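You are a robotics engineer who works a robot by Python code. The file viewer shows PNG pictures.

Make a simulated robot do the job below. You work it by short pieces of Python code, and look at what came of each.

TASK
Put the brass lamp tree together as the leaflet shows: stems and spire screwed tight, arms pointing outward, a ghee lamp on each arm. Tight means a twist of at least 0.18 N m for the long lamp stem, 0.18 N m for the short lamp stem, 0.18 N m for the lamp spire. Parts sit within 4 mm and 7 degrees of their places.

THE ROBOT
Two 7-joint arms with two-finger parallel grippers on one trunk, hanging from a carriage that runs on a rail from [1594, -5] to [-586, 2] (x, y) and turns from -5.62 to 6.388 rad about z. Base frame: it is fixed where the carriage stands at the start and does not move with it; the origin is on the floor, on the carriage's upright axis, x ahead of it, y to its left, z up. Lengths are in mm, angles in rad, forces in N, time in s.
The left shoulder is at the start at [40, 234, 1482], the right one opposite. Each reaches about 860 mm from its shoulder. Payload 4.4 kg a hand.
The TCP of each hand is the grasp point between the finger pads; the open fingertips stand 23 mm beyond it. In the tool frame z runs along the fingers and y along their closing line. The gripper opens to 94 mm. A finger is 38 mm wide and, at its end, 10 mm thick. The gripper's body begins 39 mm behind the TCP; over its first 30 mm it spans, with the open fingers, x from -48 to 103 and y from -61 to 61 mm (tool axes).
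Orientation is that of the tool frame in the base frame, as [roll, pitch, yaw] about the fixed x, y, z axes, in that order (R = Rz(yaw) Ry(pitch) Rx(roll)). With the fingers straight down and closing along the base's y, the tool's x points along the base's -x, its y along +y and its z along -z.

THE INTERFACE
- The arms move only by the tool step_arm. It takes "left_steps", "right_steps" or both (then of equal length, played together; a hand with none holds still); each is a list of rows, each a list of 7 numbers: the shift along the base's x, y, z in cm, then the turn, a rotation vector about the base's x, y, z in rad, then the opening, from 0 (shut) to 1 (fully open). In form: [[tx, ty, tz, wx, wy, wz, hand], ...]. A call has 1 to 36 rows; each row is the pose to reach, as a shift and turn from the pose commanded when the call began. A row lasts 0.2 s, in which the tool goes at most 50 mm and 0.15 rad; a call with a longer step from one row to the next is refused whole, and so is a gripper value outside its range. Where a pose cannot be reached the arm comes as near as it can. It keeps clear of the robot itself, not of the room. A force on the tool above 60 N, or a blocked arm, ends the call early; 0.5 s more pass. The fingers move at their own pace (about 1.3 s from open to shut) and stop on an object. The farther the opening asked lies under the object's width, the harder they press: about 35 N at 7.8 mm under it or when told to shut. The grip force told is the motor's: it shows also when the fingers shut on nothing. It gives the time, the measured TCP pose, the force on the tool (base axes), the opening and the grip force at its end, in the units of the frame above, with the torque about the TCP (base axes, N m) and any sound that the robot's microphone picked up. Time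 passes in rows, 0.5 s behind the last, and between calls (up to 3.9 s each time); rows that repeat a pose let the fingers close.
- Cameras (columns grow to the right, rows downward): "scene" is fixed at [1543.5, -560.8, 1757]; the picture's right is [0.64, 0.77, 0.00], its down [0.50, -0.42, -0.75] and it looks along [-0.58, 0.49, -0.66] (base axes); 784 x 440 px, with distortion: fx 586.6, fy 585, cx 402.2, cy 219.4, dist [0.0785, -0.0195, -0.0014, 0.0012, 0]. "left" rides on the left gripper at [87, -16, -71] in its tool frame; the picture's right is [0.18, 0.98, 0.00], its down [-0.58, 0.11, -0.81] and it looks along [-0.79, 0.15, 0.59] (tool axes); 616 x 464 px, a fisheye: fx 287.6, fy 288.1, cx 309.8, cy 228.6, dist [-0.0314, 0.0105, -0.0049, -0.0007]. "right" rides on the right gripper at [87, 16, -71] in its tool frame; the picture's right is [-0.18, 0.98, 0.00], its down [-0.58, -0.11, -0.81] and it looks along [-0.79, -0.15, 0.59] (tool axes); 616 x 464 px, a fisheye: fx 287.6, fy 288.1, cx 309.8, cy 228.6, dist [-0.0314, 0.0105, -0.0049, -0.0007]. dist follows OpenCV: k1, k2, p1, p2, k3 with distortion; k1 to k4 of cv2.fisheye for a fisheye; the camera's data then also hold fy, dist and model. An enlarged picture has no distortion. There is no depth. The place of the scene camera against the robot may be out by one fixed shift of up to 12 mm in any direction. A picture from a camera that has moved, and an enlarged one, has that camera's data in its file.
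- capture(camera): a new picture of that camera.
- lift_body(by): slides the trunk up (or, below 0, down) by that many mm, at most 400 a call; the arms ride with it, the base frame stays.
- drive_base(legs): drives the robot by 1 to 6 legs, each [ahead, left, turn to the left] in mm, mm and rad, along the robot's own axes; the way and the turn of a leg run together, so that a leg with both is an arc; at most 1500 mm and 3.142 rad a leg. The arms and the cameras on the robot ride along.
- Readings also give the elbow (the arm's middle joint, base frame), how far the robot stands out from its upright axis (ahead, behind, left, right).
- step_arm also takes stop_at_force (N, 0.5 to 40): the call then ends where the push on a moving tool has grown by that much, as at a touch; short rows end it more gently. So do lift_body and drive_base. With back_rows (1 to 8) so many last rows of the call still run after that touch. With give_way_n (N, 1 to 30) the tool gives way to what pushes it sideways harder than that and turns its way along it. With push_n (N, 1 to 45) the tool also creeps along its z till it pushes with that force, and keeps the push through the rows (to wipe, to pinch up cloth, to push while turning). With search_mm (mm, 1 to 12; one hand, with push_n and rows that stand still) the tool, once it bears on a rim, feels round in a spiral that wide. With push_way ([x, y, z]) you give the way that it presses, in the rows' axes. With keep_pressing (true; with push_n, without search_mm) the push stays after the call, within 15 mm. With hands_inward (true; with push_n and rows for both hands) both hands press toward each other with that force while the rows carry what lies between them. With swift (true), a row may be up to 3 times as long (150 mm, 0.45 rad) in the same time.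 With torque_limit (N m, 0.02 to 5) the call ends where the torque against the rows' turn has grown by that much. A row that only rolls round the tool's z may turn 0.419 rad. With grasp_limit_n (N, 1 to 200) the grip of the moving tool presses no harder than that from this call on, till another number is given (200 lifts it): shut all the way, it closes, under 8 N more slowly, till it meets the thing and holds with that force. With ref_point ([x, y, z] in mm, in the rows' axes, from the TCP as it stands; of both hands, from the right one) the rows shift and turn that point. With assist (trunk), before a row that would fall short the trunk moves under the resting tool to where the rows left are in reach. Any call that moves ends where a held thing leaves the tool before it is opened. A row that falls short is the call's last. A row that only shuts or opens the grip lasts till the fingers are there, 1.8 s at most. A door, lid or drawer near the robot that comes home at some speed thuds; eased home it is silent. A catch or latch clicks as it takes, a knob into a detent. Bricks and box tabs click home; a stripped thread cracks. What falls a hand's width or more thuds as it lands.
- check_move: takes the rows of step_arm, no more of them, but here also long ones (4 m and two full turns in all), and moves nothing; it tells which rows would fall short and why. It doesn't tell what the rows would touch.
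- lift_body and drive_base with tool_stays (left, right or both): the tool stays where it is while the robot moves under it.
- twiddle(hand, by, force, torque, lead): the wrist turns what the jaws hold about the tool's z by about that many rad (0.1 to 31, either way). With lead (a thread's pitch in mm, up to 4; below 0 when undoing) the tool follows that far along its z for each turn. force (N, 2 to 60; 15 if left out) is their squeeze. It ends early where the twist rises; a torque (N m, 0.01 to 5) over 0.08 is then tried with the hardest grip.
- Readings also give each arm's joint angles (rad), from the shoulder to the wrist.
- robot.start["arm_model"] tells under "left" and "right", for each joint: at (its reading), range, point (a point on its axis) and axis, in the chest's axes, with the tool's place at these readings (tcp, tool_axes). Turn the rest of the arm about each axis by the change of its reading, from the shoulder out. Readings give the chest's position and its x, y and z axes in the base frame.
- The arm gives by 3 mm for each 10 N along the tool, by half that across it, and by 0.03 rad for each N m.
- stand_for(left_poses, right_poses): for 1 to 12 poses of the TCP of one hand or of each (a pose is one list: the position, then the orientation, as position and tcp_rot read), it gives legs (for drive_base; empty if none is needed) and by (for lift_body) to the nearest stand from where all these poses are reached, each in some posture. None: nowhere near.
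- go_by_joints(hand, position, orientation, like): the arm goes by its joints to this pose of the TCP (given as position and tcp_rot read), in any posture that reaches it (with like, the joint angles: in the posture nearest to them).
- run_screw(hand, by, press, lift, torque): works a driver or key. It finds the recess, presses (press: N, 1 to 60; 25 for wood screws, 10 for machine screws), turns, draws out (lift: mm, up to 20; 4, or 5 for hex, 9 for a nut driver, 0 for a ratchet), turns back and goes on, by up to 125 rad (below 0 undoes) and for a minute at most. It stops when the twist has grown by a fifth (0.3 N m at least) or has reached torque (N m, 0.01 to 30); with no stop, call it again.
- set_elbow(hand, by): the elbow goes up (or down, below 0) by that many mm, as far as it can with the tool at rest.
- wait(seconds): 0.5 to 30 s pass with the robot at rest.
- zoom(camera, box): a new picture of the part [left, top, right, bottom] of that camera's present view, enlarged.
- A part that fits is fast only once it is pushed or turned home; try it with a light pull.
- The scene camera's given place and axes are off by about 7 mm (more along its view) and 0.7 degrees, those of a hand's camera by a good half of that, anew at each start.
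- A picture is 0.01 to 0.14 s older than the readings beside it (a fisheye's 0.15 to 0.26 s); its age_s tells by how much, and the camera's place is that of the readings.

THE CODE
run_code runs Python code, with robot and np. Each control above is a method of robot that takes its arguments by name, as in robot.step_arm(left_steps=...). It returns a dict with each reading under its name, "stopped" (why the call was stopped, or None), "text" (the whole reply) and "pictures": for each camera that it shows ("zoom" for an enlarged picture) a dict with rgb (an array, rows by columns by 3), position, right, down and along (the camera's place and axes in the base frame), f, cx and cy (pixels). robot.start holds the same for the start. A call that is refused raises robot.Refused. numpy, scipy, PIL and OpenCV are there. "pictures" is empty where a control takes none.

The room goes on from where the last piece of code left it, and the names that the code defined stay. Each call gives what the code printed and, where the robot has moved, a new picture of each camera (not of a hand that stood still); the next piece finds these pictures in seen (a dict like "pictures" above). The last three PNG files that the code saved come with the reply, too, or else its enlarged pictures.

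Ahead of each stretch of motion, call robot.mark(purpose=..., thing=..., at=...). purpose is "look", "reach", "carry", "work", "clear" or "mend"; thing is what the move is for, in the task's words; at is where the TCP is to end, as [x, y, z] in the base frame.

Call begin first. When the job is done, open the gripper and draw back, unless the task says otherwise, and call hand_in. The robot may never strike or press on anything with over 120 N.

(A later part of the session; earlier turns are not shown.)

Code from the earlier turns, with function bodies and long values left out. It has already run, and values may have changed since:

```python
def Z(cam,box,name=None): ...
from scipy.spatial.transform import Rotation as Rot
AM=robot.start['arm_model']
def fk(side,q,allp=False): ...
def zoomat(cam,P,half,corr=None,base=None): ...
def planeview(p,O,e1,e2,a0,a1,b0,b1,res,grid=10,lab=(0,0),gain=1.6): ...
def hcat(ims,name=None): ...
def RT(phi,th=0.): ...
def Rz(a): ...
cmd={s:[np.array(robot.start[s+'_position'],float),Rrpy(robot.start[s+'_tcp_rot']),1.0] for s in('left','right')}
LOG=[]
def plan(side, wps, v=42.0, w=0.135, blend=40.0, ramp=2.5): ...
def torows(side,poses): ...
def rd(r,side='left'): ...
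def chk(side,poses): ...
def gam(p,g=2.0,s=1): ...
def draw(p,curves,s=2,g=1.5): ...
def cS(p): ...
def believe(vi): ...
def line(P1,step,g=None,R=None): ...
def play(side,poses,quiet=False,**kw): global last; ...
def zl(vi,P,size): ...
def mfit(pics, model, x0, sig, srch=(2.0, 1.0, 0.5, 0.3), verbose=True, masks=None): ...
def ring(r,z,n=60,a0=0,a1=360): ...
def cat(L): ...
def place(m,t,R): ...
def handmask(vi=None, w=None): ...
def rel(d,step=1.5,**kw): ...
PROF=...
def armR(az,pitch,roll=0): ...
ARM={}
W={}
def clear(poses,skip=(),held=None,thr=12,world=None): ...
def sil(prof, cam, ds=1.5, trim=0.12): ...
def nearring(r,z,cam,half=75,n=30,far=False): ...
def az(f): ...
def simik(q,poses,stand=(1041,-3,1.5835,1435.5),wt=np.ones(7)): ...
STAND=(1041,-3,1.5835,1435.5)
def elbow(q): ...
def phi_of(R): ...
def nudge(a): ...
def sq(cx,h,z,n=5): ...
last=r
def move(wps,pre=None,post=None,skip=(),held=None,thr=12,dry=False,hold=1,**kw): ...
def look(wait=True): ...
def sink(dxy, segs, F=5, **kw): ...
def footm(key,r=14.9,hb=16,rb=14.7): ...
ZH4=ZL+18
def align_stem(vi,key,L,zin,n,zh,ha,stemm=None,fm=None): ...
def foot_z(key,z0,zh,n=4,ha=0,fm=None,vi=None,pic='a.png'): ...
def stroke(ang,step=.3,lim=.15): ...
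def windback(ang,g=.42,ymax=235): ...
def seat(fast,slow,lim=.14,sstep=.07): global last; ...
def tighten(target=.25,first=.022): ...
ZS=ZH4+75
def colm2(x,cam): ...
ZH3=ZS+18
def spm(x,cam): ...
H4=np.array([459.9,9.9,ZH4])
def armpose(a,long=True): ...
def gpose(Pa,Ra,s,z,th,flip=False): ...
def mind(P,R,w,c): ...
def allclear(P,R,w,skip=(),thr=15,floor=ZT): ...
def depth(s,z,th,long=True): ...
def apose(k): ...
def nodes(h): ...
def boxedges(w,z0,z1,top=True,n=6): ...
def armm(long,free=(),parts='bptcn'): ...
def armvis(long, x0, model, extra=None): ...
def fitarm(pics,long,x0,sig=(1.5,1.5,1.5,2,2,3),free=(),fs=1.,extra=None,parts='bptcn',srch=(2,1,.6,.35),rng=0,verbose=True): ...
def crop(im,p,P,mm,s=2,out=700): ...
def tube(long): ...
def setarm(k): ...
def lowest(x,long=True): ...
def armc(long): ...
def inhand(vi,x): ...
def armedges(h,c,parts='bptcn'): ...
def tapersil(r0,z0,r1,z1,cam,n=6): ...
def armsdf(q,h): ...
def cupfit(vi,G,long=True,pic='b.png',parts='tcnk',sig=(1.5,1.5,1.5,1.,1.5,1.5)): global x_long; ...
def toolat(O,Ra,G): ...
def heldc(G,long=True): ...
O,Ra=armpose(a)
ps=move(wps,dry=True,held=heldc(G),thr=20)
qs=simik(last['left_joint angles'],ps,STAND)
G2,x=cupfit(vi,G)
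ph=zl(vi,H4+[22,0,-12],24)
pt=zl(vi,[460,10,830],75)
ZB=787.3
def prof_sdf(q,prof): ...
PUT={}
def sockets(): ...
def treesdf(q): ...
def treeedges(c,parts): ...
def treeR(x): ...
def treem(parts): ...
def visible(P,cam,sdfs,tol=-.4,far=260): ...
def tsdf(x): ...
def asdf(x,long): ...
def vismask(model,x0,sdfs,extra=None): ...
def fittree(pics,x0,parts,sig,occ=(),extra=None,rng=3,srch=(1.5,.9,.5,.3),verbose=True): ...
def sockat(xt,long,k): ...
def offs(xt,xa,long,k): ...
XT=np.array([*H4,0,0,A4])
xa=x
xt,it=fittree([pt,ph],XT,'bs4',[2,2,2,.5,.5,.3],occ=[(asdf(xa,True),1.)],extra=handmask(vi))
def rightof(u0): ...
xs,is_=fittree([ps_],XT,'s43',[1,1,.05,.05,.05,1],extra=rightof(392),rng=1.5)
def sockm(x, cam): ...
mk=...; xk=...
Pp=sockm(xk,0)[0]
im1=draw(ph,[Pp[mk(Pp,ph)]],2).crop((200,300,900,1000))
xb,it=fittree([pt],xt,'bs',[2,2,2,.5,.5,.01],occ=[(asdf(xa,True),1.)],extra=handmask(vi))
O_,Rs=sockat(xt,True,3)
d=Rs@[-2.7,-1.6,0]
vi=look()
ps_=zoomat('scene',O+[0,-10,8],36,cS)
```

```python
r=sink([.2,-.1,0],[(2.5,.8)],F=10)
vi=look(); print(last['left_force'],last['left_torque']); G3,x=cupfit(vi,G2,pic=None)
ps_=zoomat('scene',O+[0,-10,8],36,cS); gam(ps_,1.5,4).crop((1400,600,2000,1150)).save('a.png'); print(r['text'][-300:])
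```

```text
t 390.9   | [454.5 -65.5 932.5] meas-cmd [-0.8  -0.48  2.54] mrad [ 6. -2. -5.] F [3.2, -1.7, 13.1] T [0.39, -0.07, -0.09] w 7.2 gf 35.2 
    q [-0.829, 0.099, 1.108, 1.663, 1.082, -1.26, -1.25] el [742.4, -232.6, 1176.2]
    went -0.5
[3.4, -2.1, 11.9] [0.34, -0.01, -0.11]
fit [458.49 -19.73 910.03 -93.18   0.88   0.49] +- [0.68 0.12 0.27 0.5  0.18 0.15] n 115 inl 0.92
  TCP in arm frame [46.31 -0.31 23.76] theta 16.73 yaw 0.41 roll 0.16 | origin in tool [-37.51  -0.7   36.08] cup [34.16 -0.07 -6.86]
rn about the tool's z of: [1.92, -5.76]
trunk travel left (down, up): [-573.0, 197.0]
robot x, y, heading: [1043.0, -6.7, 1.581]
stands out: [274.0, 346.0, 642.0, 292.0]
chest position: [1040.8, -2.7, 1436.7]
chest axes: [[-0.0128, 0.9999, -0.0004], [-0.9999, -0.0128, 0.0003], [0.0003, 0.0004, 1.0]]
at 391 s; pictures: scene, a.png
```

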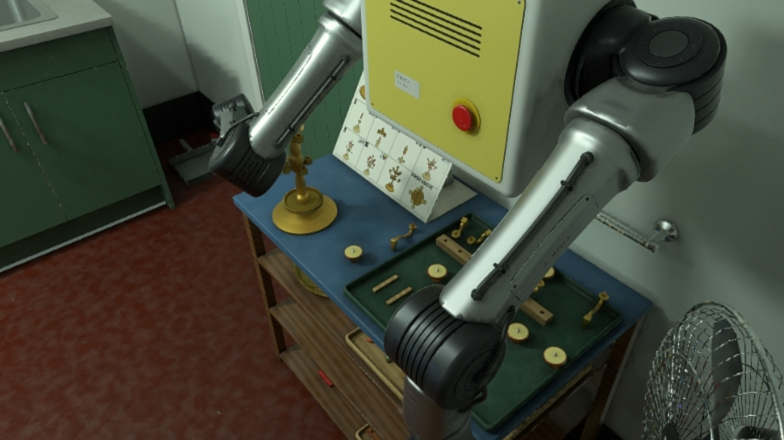

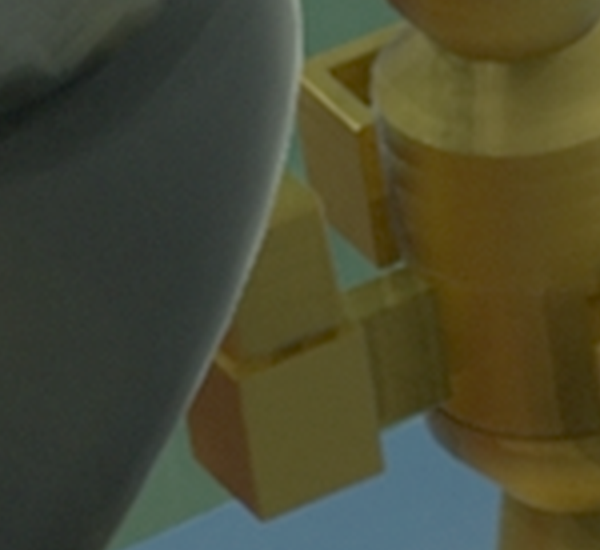

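```python
def treeedges(c,parts):
    L=[]
    if 'b' in parts: L+=[nearring(84.7,749.9-ZH4,c,110,100,far=True),ring(51.9,795.8-ZH4,100)]
    if 's' in parts:
        cs=c-[0,0,ZB+1.3-ZH4]; pr=PROF['ls']; L.append(place(cat([sil(pr[0:2],cs),sil(pr[2:5],cs,3),nearring(14.9,16,cs,100,30),sil(pr[6:8],cs)]),[0,0,ZB+1.3-ZH4],np.eye(3)))
        pr=PROF['ss']; L.append(cat([sil(pr[0:2],c),sil(pr[3:5],c)]))
    for lg,k,a,z in sockets():
        if ('4' if lg else '3') in parts:
            E=[place(boxedges(7.2,-17.5,0,True,5),[31,0,0],np.eye(3))]+([sq(31,4.25,0)] if (lg,k) not in PUT else [])
            L.append(place(cat(E),[0,0,z],Rz(np.radians(a))))
    if '4' in parts: L.append(sil([(13.95,-18),(13.95,0)],c))
    if '3' in parts: L.append(sil([(13.95,ZS-ZH4),(13.95,ZH3-ZH4)],c))
    return cat(L)
ph=zl(vi,H4+[22,0,-12],24); pt=zl(vi,[460,10,830],75)
xt,it=fittree([pt,ph],[459,10.5,908.9,-.3,-.2,-2.7],'bs4',[2,2,2,.5,.5,.3],occ=[(asdf(x,True),1.)],extra=handmask(vi),rng=2,srch=(1,.6,.35)); offs(xt,x,True,3)
# straighten the scene picture on the socket's side face
O_,Rs=sockat(xs,True,3)
a_=planeview(ps_,O_+Rs@[0,7.2,0],-Rs[:,0],[0,0,1],-14,14,-22,20,.05,5); b_=planeview(ps_,O_+Rs@[0,6.5,0],-Rs[:,0],[0,0,1],-14,14,-22,20,.05,5)
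hcat([a_,b_,it[1].crop((200,300,900,1000))]).save('a.png')
```

```text
fit [459.56  11.68 908.93  -0.4   -0.15  -2.9 ] +- [0.03 0.16 0.08 0.06 0.02 0.19] n 343 inl 0.85
  peg tip - socket (radial, sideways, height) [  0.05   0.62 -16.41] yaw/pitch/roll [-0.28  1.27  0.33]
at 391 s; pictures: a.png
```

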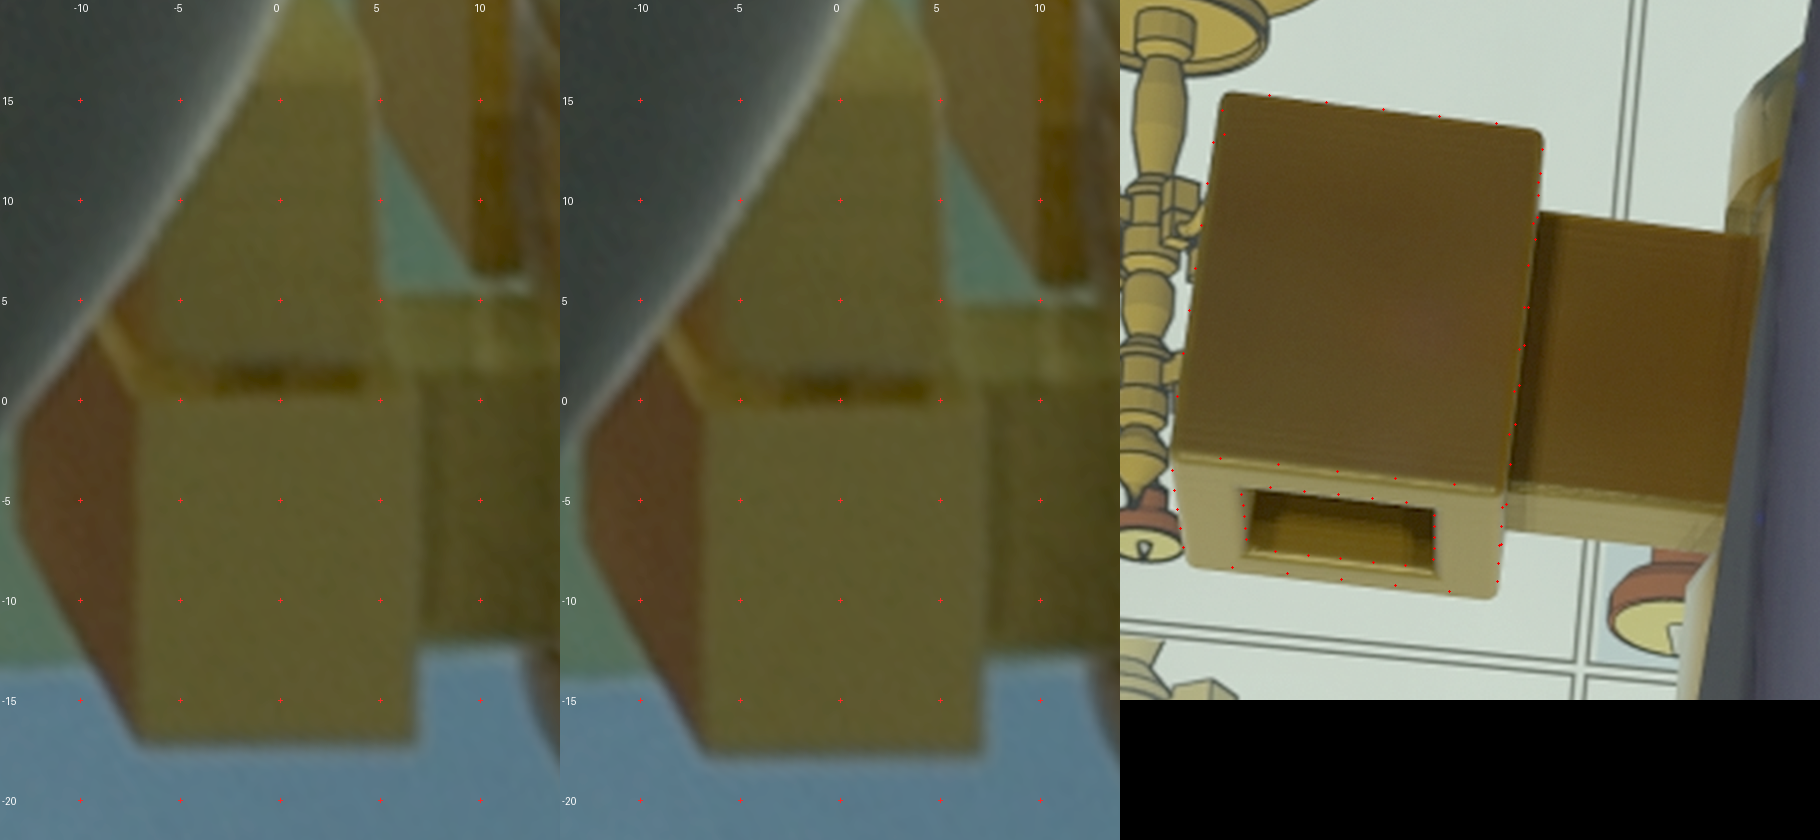

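```python
def pitchabout(deg,G,dz=0.,n=3,pt=(0,0,-8)):
    P,R,g=cmd['left']; C=P+R@(G[0]+G[1]@np.array(pt,float)); ax=R@G[1][:,1]; out=[]
    for t in np.arange(1,n+1)/n:
        Q=Rot.from_rotvec(ax*np.radians(deg*t)).as_matrix(); out.append((C+Q@(P-C)+[0,0,dz*t],Q@R,g))
    return out
r=play('left',pitchabout(-1.2,G3,dz=-.4))
vi=look(); print(last['left_force'],last['left_torque']); G3,x=cupfit(vi,G2,pic=None)
ph=zl(vi,H4+[22,0,-12],24); pt=zl(vi,[460,10,830],75)
xt,it=fittree([pt,ph],xt,'bs4',[2,2,2,.5,.5,.3],occ=[(asdf(x,True),1.)],extra=handmask(vi),rng=2,srch=(1,.6,.35)); offs(xt,x,True,3)
ps_=zoomat('scene',O+[0,-10,8],36,cS); hcat([a_,planeview(ps_,O_+Rs@[0,7.2,0],-Rs[:,0],[0,0,1],-14,14,-22,20,.05,5)]).save('a.png')
```

```text
t 392.2   | [454.8 -65.5 932.7] meas-cmd [-0.53 -1.15  2.17] mrad [10. -0.  0.] F [2.7, -1.7, 9.9] T [0.33, -0.03, -0.14] w 7.2 gf 35.1 
    q [-0.831, 0.101, 1.103, 1.67, 1.063, -1.264, -1.232] el [741.3, -229.1, 1177.9]
[3.7, -2.0, 10.9] [0.39, -0.05, -0.1]
fit [457.52 -19.6  910.4  -92.54   0.45   0.52] +- [0.51 0.12 0.27 0.38 0.17 0.15] n 115 inl 0.92
  TCP in arm frame [46.11  0.07 23.72] theta 16.12 yaw -0.06 roll 0.28 | origin in tool [-37.71   0.01  35.59] cup [34.41  0.02 -6.6 ]
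fit [459.33  11.72 909.29  -0.41  -0.09  -2.96] +- [0.03 0.16 0.08 0.06 0.02 0.17] n 339 inl 0.83
  peg tip - socket (radial, sideways, height) [  0.13  -0.07 -16.41] yaw/pitch/roll [0.42 0.86 0.41]
at 393 s; pictures: scene, a.png
```

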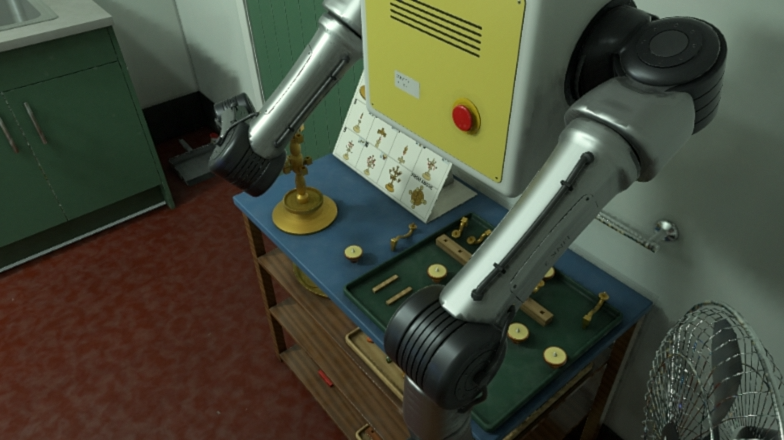

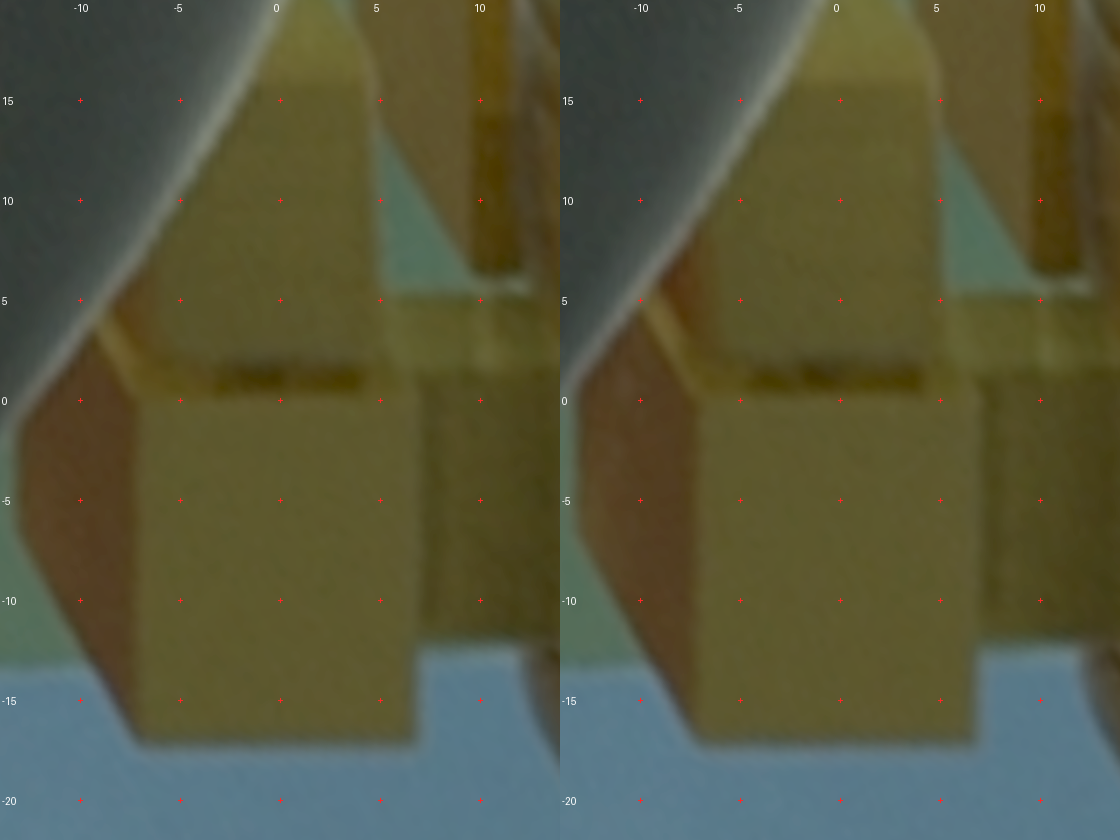

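```python
robot.mark(purpose='work',thing='long lamp arm',at=[455,-65,935])
z0=rd(last)[0][2]; P,R,g=cmd['left']
r=play('left',line(P+[.5,-.2,5.2],1.0),stop_at_force=17)
vi=look(); print(last['left_force'],last['left_torque'],rd(last)[0][2]-z0); G3,x=cupfit(vi,G3,pic=None)
ph=zl(vi,H4+[22,0,-12],24); pt=zl(vi,[460,10,830],75)
xt,it=fittree([pt,ph],xt,'bs4',[2,2,2,.5,.5,.3],occ=[(asdf(x,True),1.)],extra=handmask(vi),rng=2,srch=(1,.6,.35)); offs(xt,x,True,3)
ps_=zoomat('scene',O+[0,-10,8],36,cS); hcat([a_,planeview(ps_,O_+Rs@[0,7.2,0],-Rs[:,0],[0,0,1],-14,14,-22,20,.05,5)]).save('a.png')
```

```text
t 394.1   | [456.1 -65.3 932.8] meas-cmd [ 0.27 -0.75 -2.93] mrad [-4. -3.  2.] F [-0.2, -2.5, -1.1] T [-0.06, 0.05, 0.05] w 7.1 gf 34.5 
    q [-0.833, 0.101, 1.098, 1.681, 1.045, -1.267, -1.21] el [742.8, -229.7, 1176.4]
[-0.9, -2.1, -0.7] [-0.04, 0.04, 0.04] 0.09999999999990905
fit [458.64 -19.56 909.73 -92.45  -0.36   0.66] +- [0.51 0.12 0.26 0.38 0.17 0.15] n 115 inl 0.91
  TCP in arm frame [46.11  0.   23.71] theta 16.07 yaw 0.02 roll 0.36 | origin in tool [-37.75  -0.16  35.55] cup [34.41 -0.01 -6.57]
fit [459.86  11.44 908.58  -0.39  -0.16  -2.99] +- [0.02 0.15 0.08 0.06 0.02 0.16] n 340 inl 0.85
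  peg tip - socket (radial, sideways, height) [  0.01   0.55 -16.36] yaw/pitch/roll [0.54 0.03 0.48]
at 395 s; pictures: scene, a.png
```

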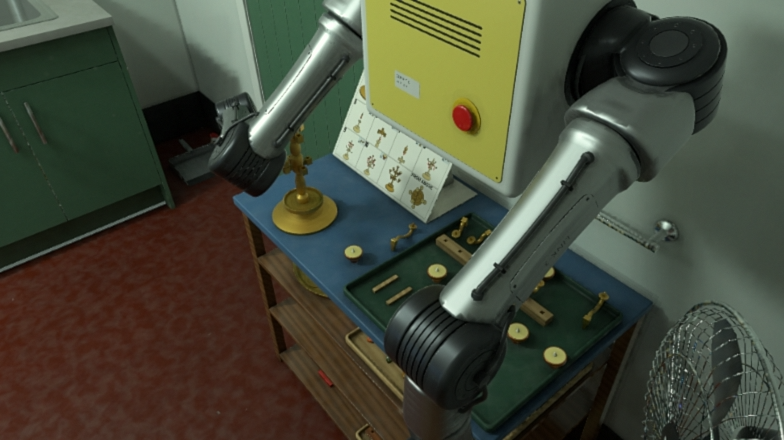

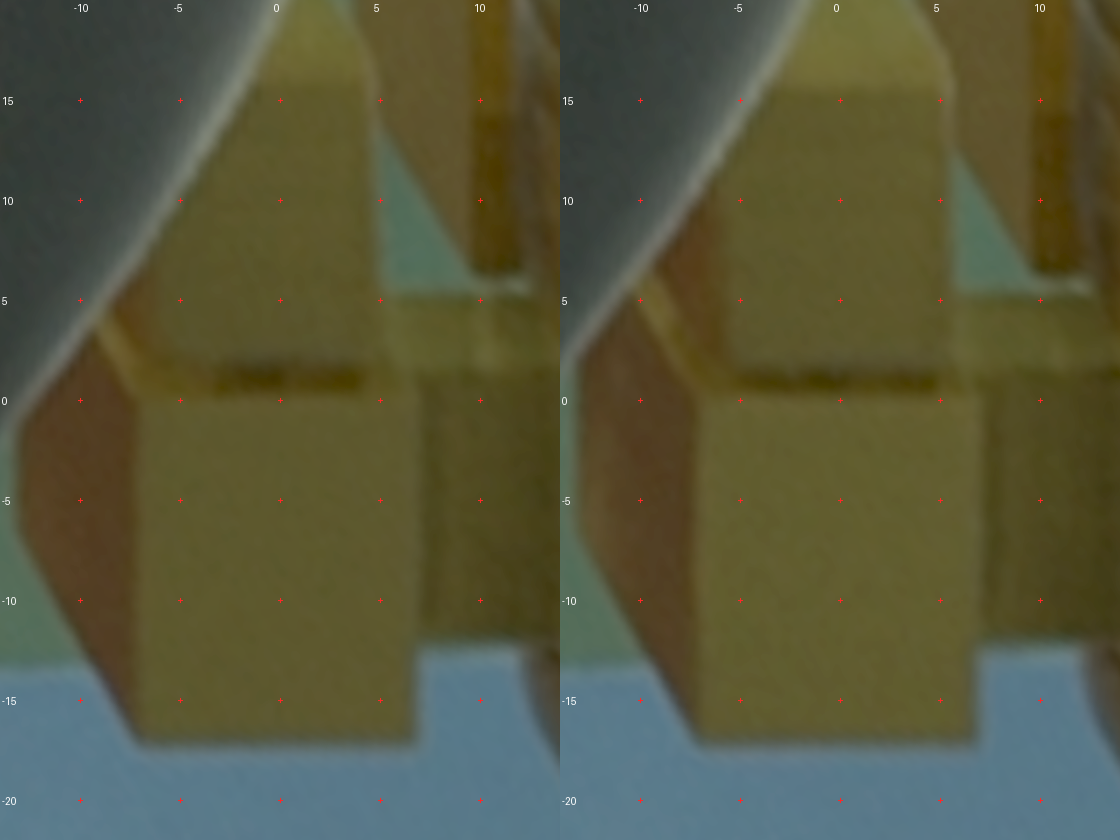

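```python
P,R,g=cmd['left']
r=play('left',line(P+[0,-.2,1.6],.8),stop_at_force=6)
vi=look(); print(last['left_force'],last['left_torque'],rd(last)[0][2]-z0); G3,x=cupfit(vi,G3,pic=None)
ph=zl(vi,H4+[22,0,-12],24); pt=zl(vi,[460,10,830],75)
xt,it=fittree([pt,ph],xt,'bs4',[2,2,2,.5,.5,.3],occ=[(asdf(x,True),1.)],extra=handmask(vi),rng=2,srch=(1,.6,.35)); offs(xt,x,True,3)
ps_=zoomat('scene',O+[0,-10,8],36,cS); hcat([a_,planeview(ps_,O_+Rs@[0,7.2,0],-Rs[:,0],[0,0,1],-14,14,-22,20,.05,5)]).save('a.png')
```

```text
t 395.4   | [455.  -65.2 935.1] meas-cmd [-0.83 -0.45 -2.23] mrad [-4. -3.  2.] F [-1.0, -0.8, -1.0] T [-0.06, 0.07, 0.03] w 7.1 gf 34.9 
    q [-0.836, 0.101, 1.1, 1.684, 1.047, -1.269, -1.21] el [744.3, -229.2, 1180.3]
[-0.6, -0.3, -1.3] [-0.04, 0.07, 0.01] 2.3999999999999773
fit [458.51 -20.   911.93 -92.62  -0.31   0.61] +- [0.51 0.12 0.26 0.39 0.17 0.15] n 115 inl 0.97
  TCP in arm frame [46.12 -0.16 23.75] theta 16.13 yaw 0.25 roll 0.40 | origin in tool [-37.71  -0.52  35.63] cup [34.41 -0.03 -6.56]
fit [459.3   11.13 909.38  -0.38  -0.05  -2.96] +- [0.02 0.16 0.08 0.06 0.02 0.16] n 346 inl 0.84
  peg tip - socket (radial, sideways, height) [  0.12   0.98 -14.96] yaw/pitch/roll [0.34 0.07 0.55]
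at 396 s; pictures: scene, a.png
```

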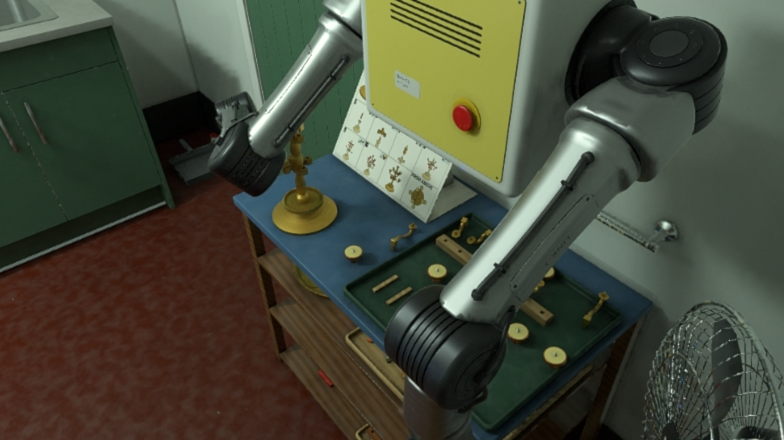

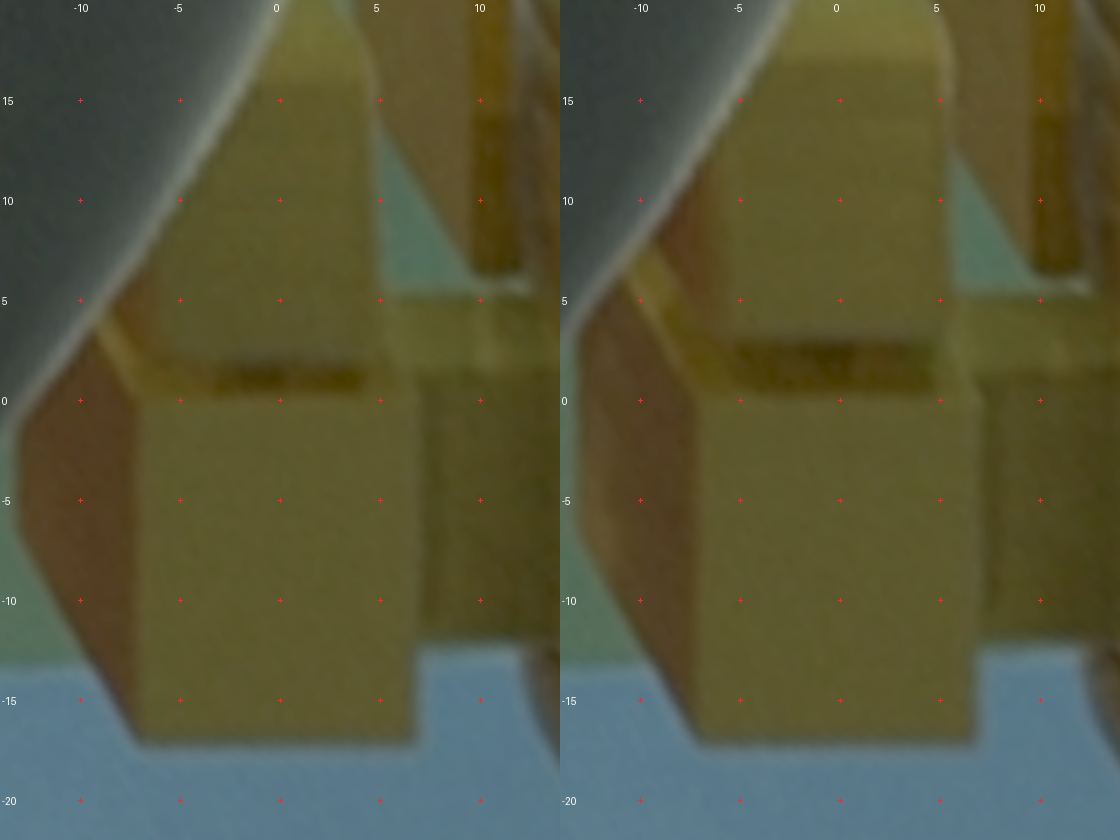

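```python
r=rel([0,0,-3.8],1.0,stop_at_force=9)
vi=look(); print(last['left_force'],last['left_torque']); G3,x=cupfit(vi,G3,pic=None)
ph=zl(vi,H4+[22,0,-12],24); pt=zl(vi,[460,10,830],75)
xt,it=fittree([pt,ph],xt,'bs4',[2,2,2,.5,.5,.3],occ=[(asdf(x,True),1.)],extra=handmask(vi),rng=2,srch=(1,.6,.35)); offs(xt,x,True,3)
pl=Z('scene',[335,120,450,225]); gam(pl,1.3,2).save('a.png')
def putarm(long,k):
    PUT[(long,k)]=True; O,R=sockat(XT,long,k); W['arm%d%d'%(long,k)]=armc(long)@R.T+O
XT=np.array([459.6,10.6,909.3,0,0,-2.8]); putarm(True,3)
Pb,Rb=apose('L2'); PG,RG=gpose(Pb,Rb,32,19.5,-10); print(PG,depth(32,19.5,-10),allclear(PG,RG,28,thr=20))
P0,R0,_=cmd['left']; f0=phi_of(R0)
wps=[dict(P=P0+32*az(f0)+[0,0,36],R=R0,v=22,b=20),dict(P=[560,-120,985],R=RT(f0+50,12),b=60),dict(P=[670,-10,930],R=RT(f0+130,6),b=60),dict(P=PG+[0,0,85],R=RG,b=40),dict(P=PG+[0,0,36],v=22)]
ps=move(wps+[dict(P=PG)],pre=.33,dry=True,thr=20)
qs=simik(last['left_joint angles'],ps,STAND); print(qs[::4]); print(np.array([elbow(q) for q in qs])[::4])
```

```text
t 397.1   | [456.5 -66.2 934.1] meas-cmd [ 0.67 -1.45  0.57] mrad [ 6. -2.  3.] F [1.8, -0.2, 6.1] T [0.26, -0.02, -0.05] w 7.1 gf 35.2 
    q [-0.833, 0.103, 1.1, 1.676, 1.056, -1.265, -1.222] el [743.4, -228.8, 1176.6]
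[2.2, -0.7, 5.4] [0.22, 0.0, -0.06]
fit [458.6  -20.07 910.68 -92.9    0.11   0.62] +- [0.54 0.12 0.26 0.4  0.17 0.15] n 115 inl 0.94
  TCP in arm frame [46.11 -0.22 23.74] theta 16.10 yaw 0.34 roll 0.32 | origin in tool [-37.72  -0.62  35.59] cup [34.42 -0.03 -6.57]
fit [459.4   11.14 909.55  -0.47  -0.11  -2.98] +- [0.02 0.16 0.08 0.06 0.02 0.17] n 341 inl 0.85
  peg tip - socket (radial, sideways, height) [  0.04   0.97 -16.42] yaw/pitch/roll [0.08 0.57 0.49]
[710.35 137.14 770.27] [19.3, 19.0, 11.5, 4.4, 1.8] ('tip 5.8 cam 80.9 wall 190', [('L2', 'finger', 9.6), ('trayrim', 'finger', 14.3)])
  clearances: [('hub3', 'box', 5.0, 0), ('arm13', 'finger', 5.5, 4), ('floor', 'finger', 5.8, 34), ('L2', 'finger', 10.8, 34), ('trayrim', 'finger', 13.0, 34), ('hub4', 'finger', 15.6, 0)] rows 35
Traceback (most recent call last):
  File "code142", line 12, in <module>
    ps=move(wps+[dict(P=PG)],pre=.33,dry=True,thr=20)
  File "code68", line 8, in move
    if 'every row is in reach' not in t: raise RuntimeError(t)
                                         ^^^^^^^^^^^^^^^^^^^^^
RuntimeError: left hand would fall short: row 29, 30, 31, 32, 33, 34, 35 (row 29: the arm would meet the robot's body; short by 7.0 mm and 2.391 rad; another posture of the arm reaches the last pose; with assist the robot looks for a place from which the rows are in reach)
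at 398 s; pictures: scene, a.png
```

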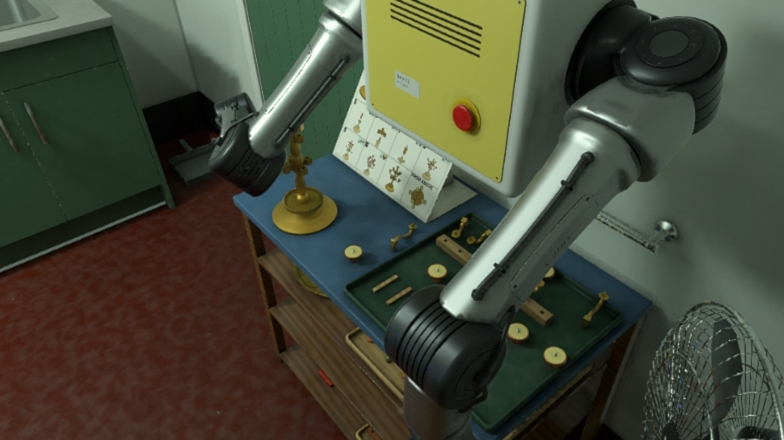

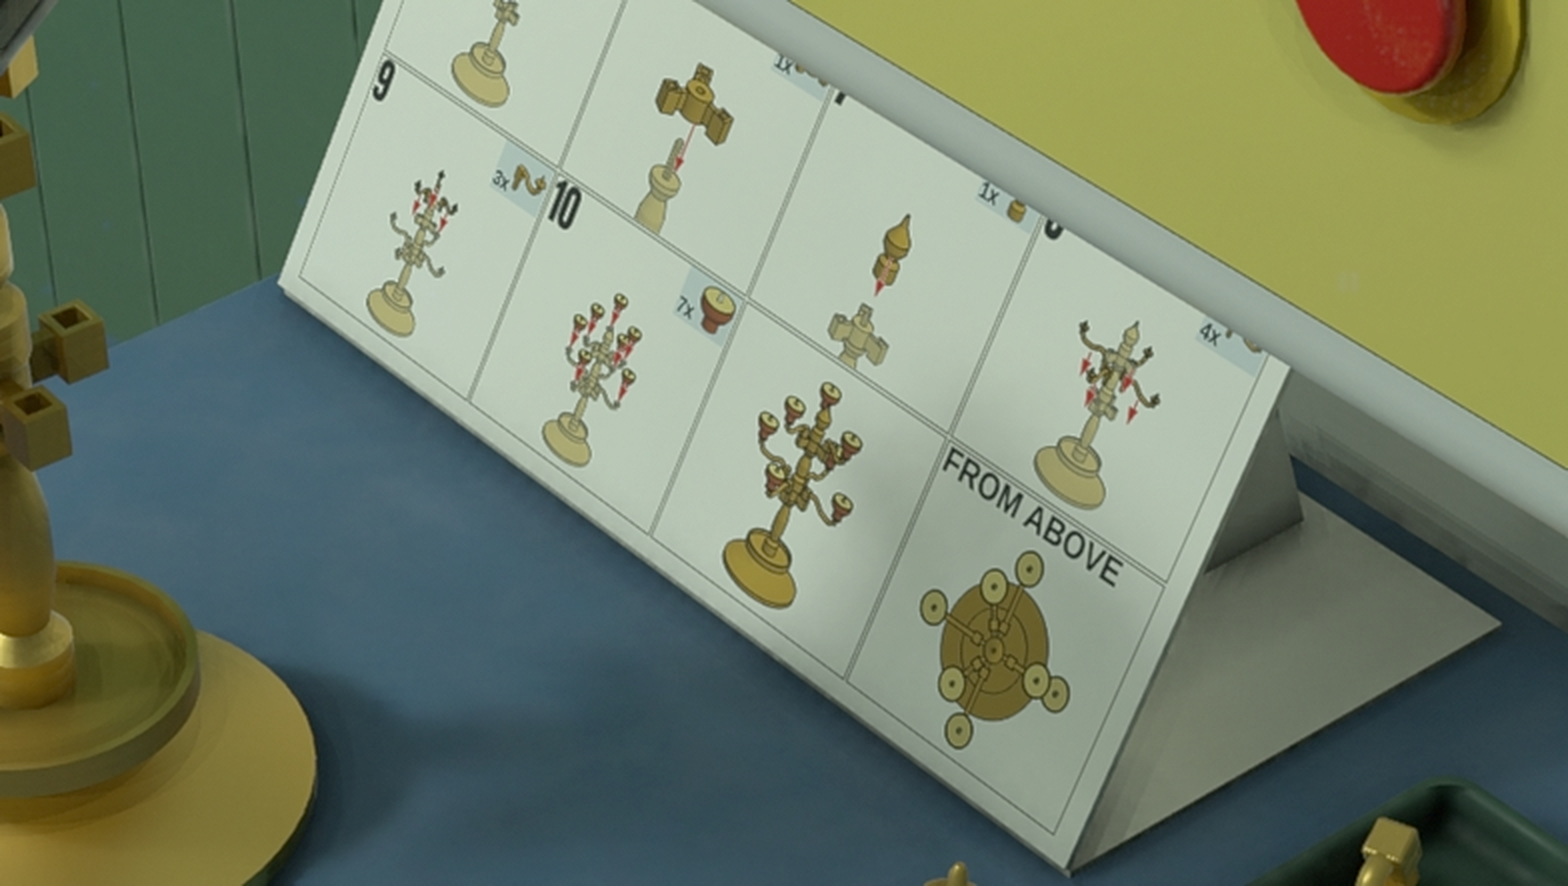

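```python
_tr=torows
def torows(side,poses):
    rows=_tr(side,poses); prev=np.zeros(3); out=[]
    for r in rows:
        v=np.array(r[3:6]); n=np.linalg.norm(v)
        if n>1e-6: v=min([v*(1+2*np.pi*k/n) for k in(-1,0,1)],key=lambda u:np.linalg.norm(u-prev))
        prev=v; out.append([*r[:3],*[float(u) for u in v],r[6]])
    return out
ps=move(wps+[dict(P=PG)],pre=.33,dry=True,thr=20)
qs=simik(last['left_joint angles'],ps,STAND); print(qs[::4]); print(np.array([elbow(q) for q in qs])[::4])
rows=np.array(torows('left',ps)); print(np.linalg.norm(np.diff(rows[:,3:6],axis=0),axis=1).max())
```

```text
  clearances: [('hub3', 'box', 5.0, 0), ('arm13', 'finger', 5.5, 4), ('floor', 'finger', 5.8, 34), ('L2', 'finger', 10.8, 34), ('trayrim', 'finger', 13.0, 34), ('hub4', 'finger', 15.6, 0)] rows 35
[[-0.83  0.1   1.1   1.68  1.05 -1.27 -1.22]
 [-0.91  0.03  1.18  1.79  1.08 -1.3  -1.12]
 [-0.86 -0.21  1.23  2.01  0.87 -1.32 -0.62]
 [-0.74 -0.34  1.25  2.15  0.62 -1.37 -0.12]
 [-0.76 -0.34  1.03  2.22  0.39 -1.35  0.58]
 [-0.78 -0.34  0.79  2.22  0.22 -1.4   1.32]
 [-0.64 -0.34  0.69  2.14  0.08 -1.46  1.93]
 [-0.47 -0.34  0.66  2.01 -0.01 -1.47  2.48]
 [-0.39 -0.32  0.65  1.76 -0.03 -1.32  2.66]]
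[[ 743.82 -231.02 1176.55]
 [ 771.28 -253.77 1196.44]
 [ 859.86 -239.89 1183.93]
 [ 906.57 -201.11 1160.12]
 [ 909.25 -202.16 1162.01]
 [ 913.63 -202.37 1163.89]
 [ 915.35 -160.69 1133.23]
 [ 915.37 -105.75 1104.23]
 [ 907.5   -78.15 1091.48]]
0.13249595954832577
at 398 s; pictures: scene
```

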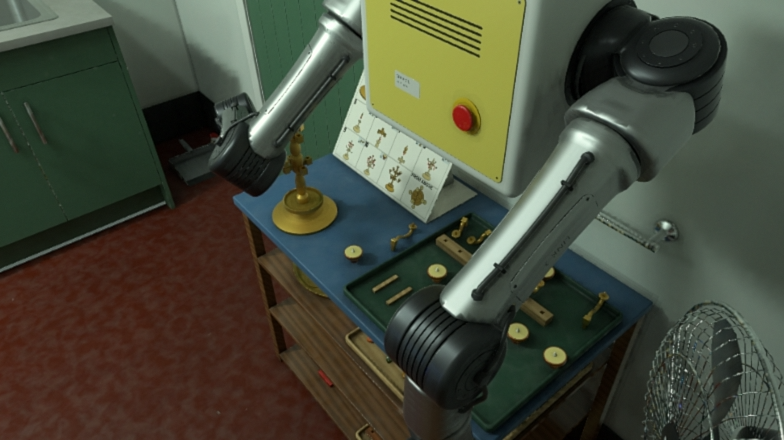

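```python
robot.mark(purpose='clear',thing='long lamp arm',at=[float(v) for v in (P0+32*az(f0)+[0,0,36]).round()])
P,R,g=cmd['left']; r=play('left',[(P+[0,0,1.6],R,0.),(P+[0,0,1.6],R,.33)],quiet=True)
robot.mark(purpose='reach',thing='long lamp arm',at=[float(v) for v in PG.round()])
r=move(wps,thr=8)
vi=look(); hm=handmask(vi); pa=zl(vi,Pb+Rb@[62,0,12],28); pb=zl(vi,Pb+Rb@[15,0,4],24)
x2,i2=fitarm([pa,pb],True,ARM['L2'],sig=(1.5,1.5,1.5,1.5,1,2),rng=3,extra=[hm]*2,parts='bptcnk'); print(lowest(x2))
ps_=zoomat('scene',[455,-40,925],36,cS)
hcat([i2[0].resize((600,600)),i2[1].resize((600,600)),gam(ps_,1.5,1).crop((150,0,700,443))]).save('a.png')
```

```text
clearances: [('arm13', 'finger', 5.5, 1)] rows 32
t 406.7   | [710.5 136.5 804.2] meas-cmd [ 0.15 -0.64 -2.07] mrad [3. 4. 1.] F [0.6, 0.3, -0.6] T [0.0, 0.02, -0.01] w 31.2 gf 0.0 
    q [0.904, -0.269, 2.567, 1.775, -0.435, -0.883, 1.066] el [887.1, 308.3, 1187.6]
fit [719.17  98.86 755.76 103.98  13.06   0.2 ] +- [0.04 0.07 0.08 0.04 0.1  0.13] n 221 inl 0.72
(np.float64(738.21), np.float64(737.73))
at 407 s; pictures: scene, left, a.png
```

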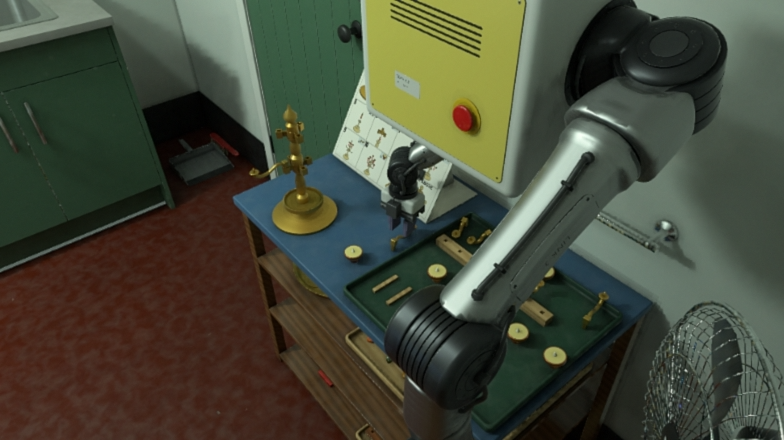

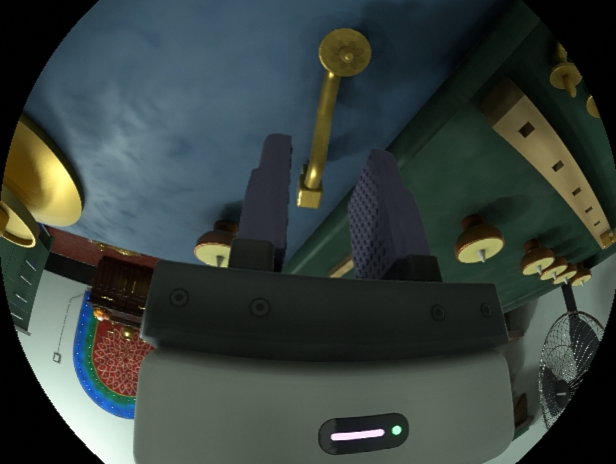

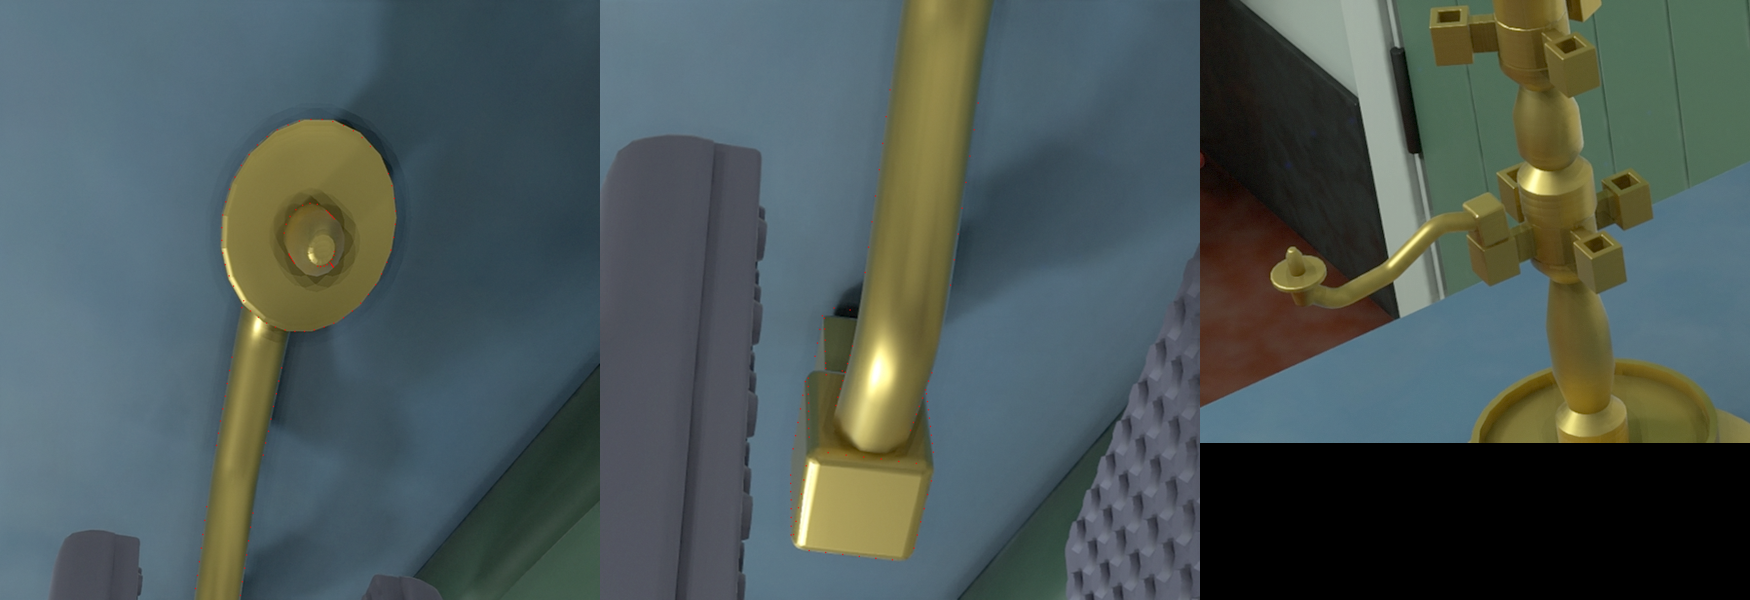

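```python
q_start=np.array(LOG[-3]['left_joint angles']); q_end=np.array(last['left_joint angles']); print(q_start,q_end)
PS_L2=ps[1:-3]
def simik2(q,poses,stand=None,k0=0.,wl=0.,mar=.0,wt=np.ones(7),qn=None,sub=2,pw=1):
    X,Y,h,H=stand or STAND; Rc=Rz(h); q=np.array(q,float); out=[]; rg=np.array(AM['left']['range']); mid=rg.mean(1); half=(rg[:,1]-rg[:,0])/2; qn=mid if qn is None else qn
    for P,R,g in poses:
        Pl=Rc.T@(P-[X,Y,H]); Rl=Rc.T@R
        for it in range(6):
            p,r,pts,ax=fk('left',q,True); J=np.r_[np.cross(ax,p-pts).T/1000,ax.T*.3]; e=np.r_[(Pl-p)/1000,.3*Rot.from_matrix(Rl@r.T).as_rotvec()]
            Wi=np.diag(1/wt); Jp=Wi@J.T@np.linalg.inv(J@Wi@J.T+1e-5*np.eye(6)); z=np.zeros(7)
            if it<sub:
                z=-k0*(q-qn)/half**pw
                if mar>0: z=z+wl*(np.clip(rg[:,0]+mar-q,0,None)-np.clip(q-rg[:,1]+mar,0,None))
            q=np.clip(q+Jp@e+(np.eye(7)-Jp@J)@z,rg[:,0],rg[:,1])
        out.append(q.copy())
    return np.array(out)
for kw in [dict(),dict(wl=.3,mar=.3),dict(wl=.5,mar=.3),dict(wl=1,mar=.3),dict(wl=.5,mar=.2),dict(k0=.02),dict(k0=.05),dict(k0=.02,wl=.5,mar=.3)]:
    qs=simik2(q_start,PS_L2,**kw); el=np.array([elbow(q) for q in qs]); print(kw,qs[-1],el[-1].round(),'ymax',el[:,1].max().round())
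```

```text
[-0.83  0.1   1.1   1.68  1.05 -1.26 -1.22] [ 0.9  -0.27  2.57  1.78 -0.43 -0.88  1.06]
{} [-0.35 -0.39  0.74  1.84 -0.07 -1.38  2.57] [ 932.  -64. 1095.] ymax -64.0
{'wl': 0.3, 'mar': 0.3} [-0.41 -0.32  0.63  1.84 -0.02 -1.38  2.68] [ 909.  -87. 1095.] ymax -85.0
{'wl': 0.5, 'mar': 0.3} [-0.47 -0.24  0.53  1.84  0.03 -1.38  2.79] [ 882. -107. 1096.] ymax -107.0
{'wl': 1, 'mar': 0.3} [-0.48 -0.23  0.51  1.84  0.03 -1.38  2.81] [ 878. -110. 1096.] ymax -110.0
{'wl': 0.5, 'mar': 0.2} [-0.42 -0.31  0.62  1.84 -0.02 -1.38  2.69] [ 905.  -90. 1095.] ymax -89.0
{'k0': 0.02} [-0.35 -0.4   0.74  1.84 -0.07 -1.37  2.56] [ 933.  -63. 1095.] ymax -63.0
{'k0': 0.05} [-0.34 -0.4   0.75  1.84 -0.08 -1.37  2.56] [ 934.  -61. 1095.] ymax -61.0
{'k0': 0.02, 'wl': 0.5, 'mar': 0.3} [-0.46 -0.25  0.54  1.84  0.02 -1.38  2.78] [ 885. -105. 1095.] ymax -105.0
at 407 s; pictures: none, as the robot has not moved
```

```python
print(last['stands out'],last['robot x, y, heading'],last['left_elbow'])
ARM['L2']=list(x2[:6]); setarm('L2'); believe(vi); Pb,Rb=apose('L2'); PG,RG=gpose(Pb,Rb,32,19.5,-10); print(PG)
xr=np.array([632,36,x2[2],96,x2[4],0]); Pr,Rr=xr[:3],armR(*xr[3:6]); PS,RS=gpose(Pr,Rr,32,19.5,-10); PT,RT_=gpose(Pr,Rr,43,23.3,20)
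O,Ra=sockat(XT,True,1); PH,RH=gpose(O+[0,0,23],Ra,43,23.3,20)
wp=[dict(P=PG,R=RG),dict(P=PG+[0,0,15]),dict(P=PS+[0,0,15],R=RS),dict(P=PS),dict(P=PT,R=RT_),dict(P=PT+[0,0,60]),dict(P=PH+[40,45,0],R=RH),dict(P=PH)]
ps=plan('left',wp); print(chk('left',ps)); clear(ps,('L2',),None,20)
qs=simik2(last['left_joint angles'],ps); print(np.c_[qs,np.array([elbow(q) for q in qs])][::3])
```

```text
[395.0, 346.0, 389.0, 293.0] [1043.0, -6.7, 1.581] [887.1, 308.3, 1187.6]
[710.65 133.4  767.52]
every row is in reach
  clearances: [('floor', 'finger', -0.1, 6), ('hub3', 'box', 13.4, 16), ('trayrim', 'finger', 14.3, 1)] rows 17
[[   0.89   -0.27    2.57    1.75   -0.43   -0.87    1.07  884.74  302.35 1184.46]
 [   0.74   -0.16    2.49    1.66   -0.44   -0.97    0.97  844.19  267.8  1143.79]
 [   0.76   -0.08    2.49    1.51   -0.91   -0.75    1.25  812.51  272.92 1145.53]
 [   0.9    -0.06    2.49    1.6    -1.37   -0.71    1.53  807.89  311.31 1181.92]
 [   1.06    0.04    2.37    1.82   -1.22   -0.84    1.1   765.62  348.07 1233.21]
 [   1.06    0.21    2.27    1.82   -1.18   -0.97    0.88  700.4   337.51 1240.84]]
at 407 s; pictures: scene
```

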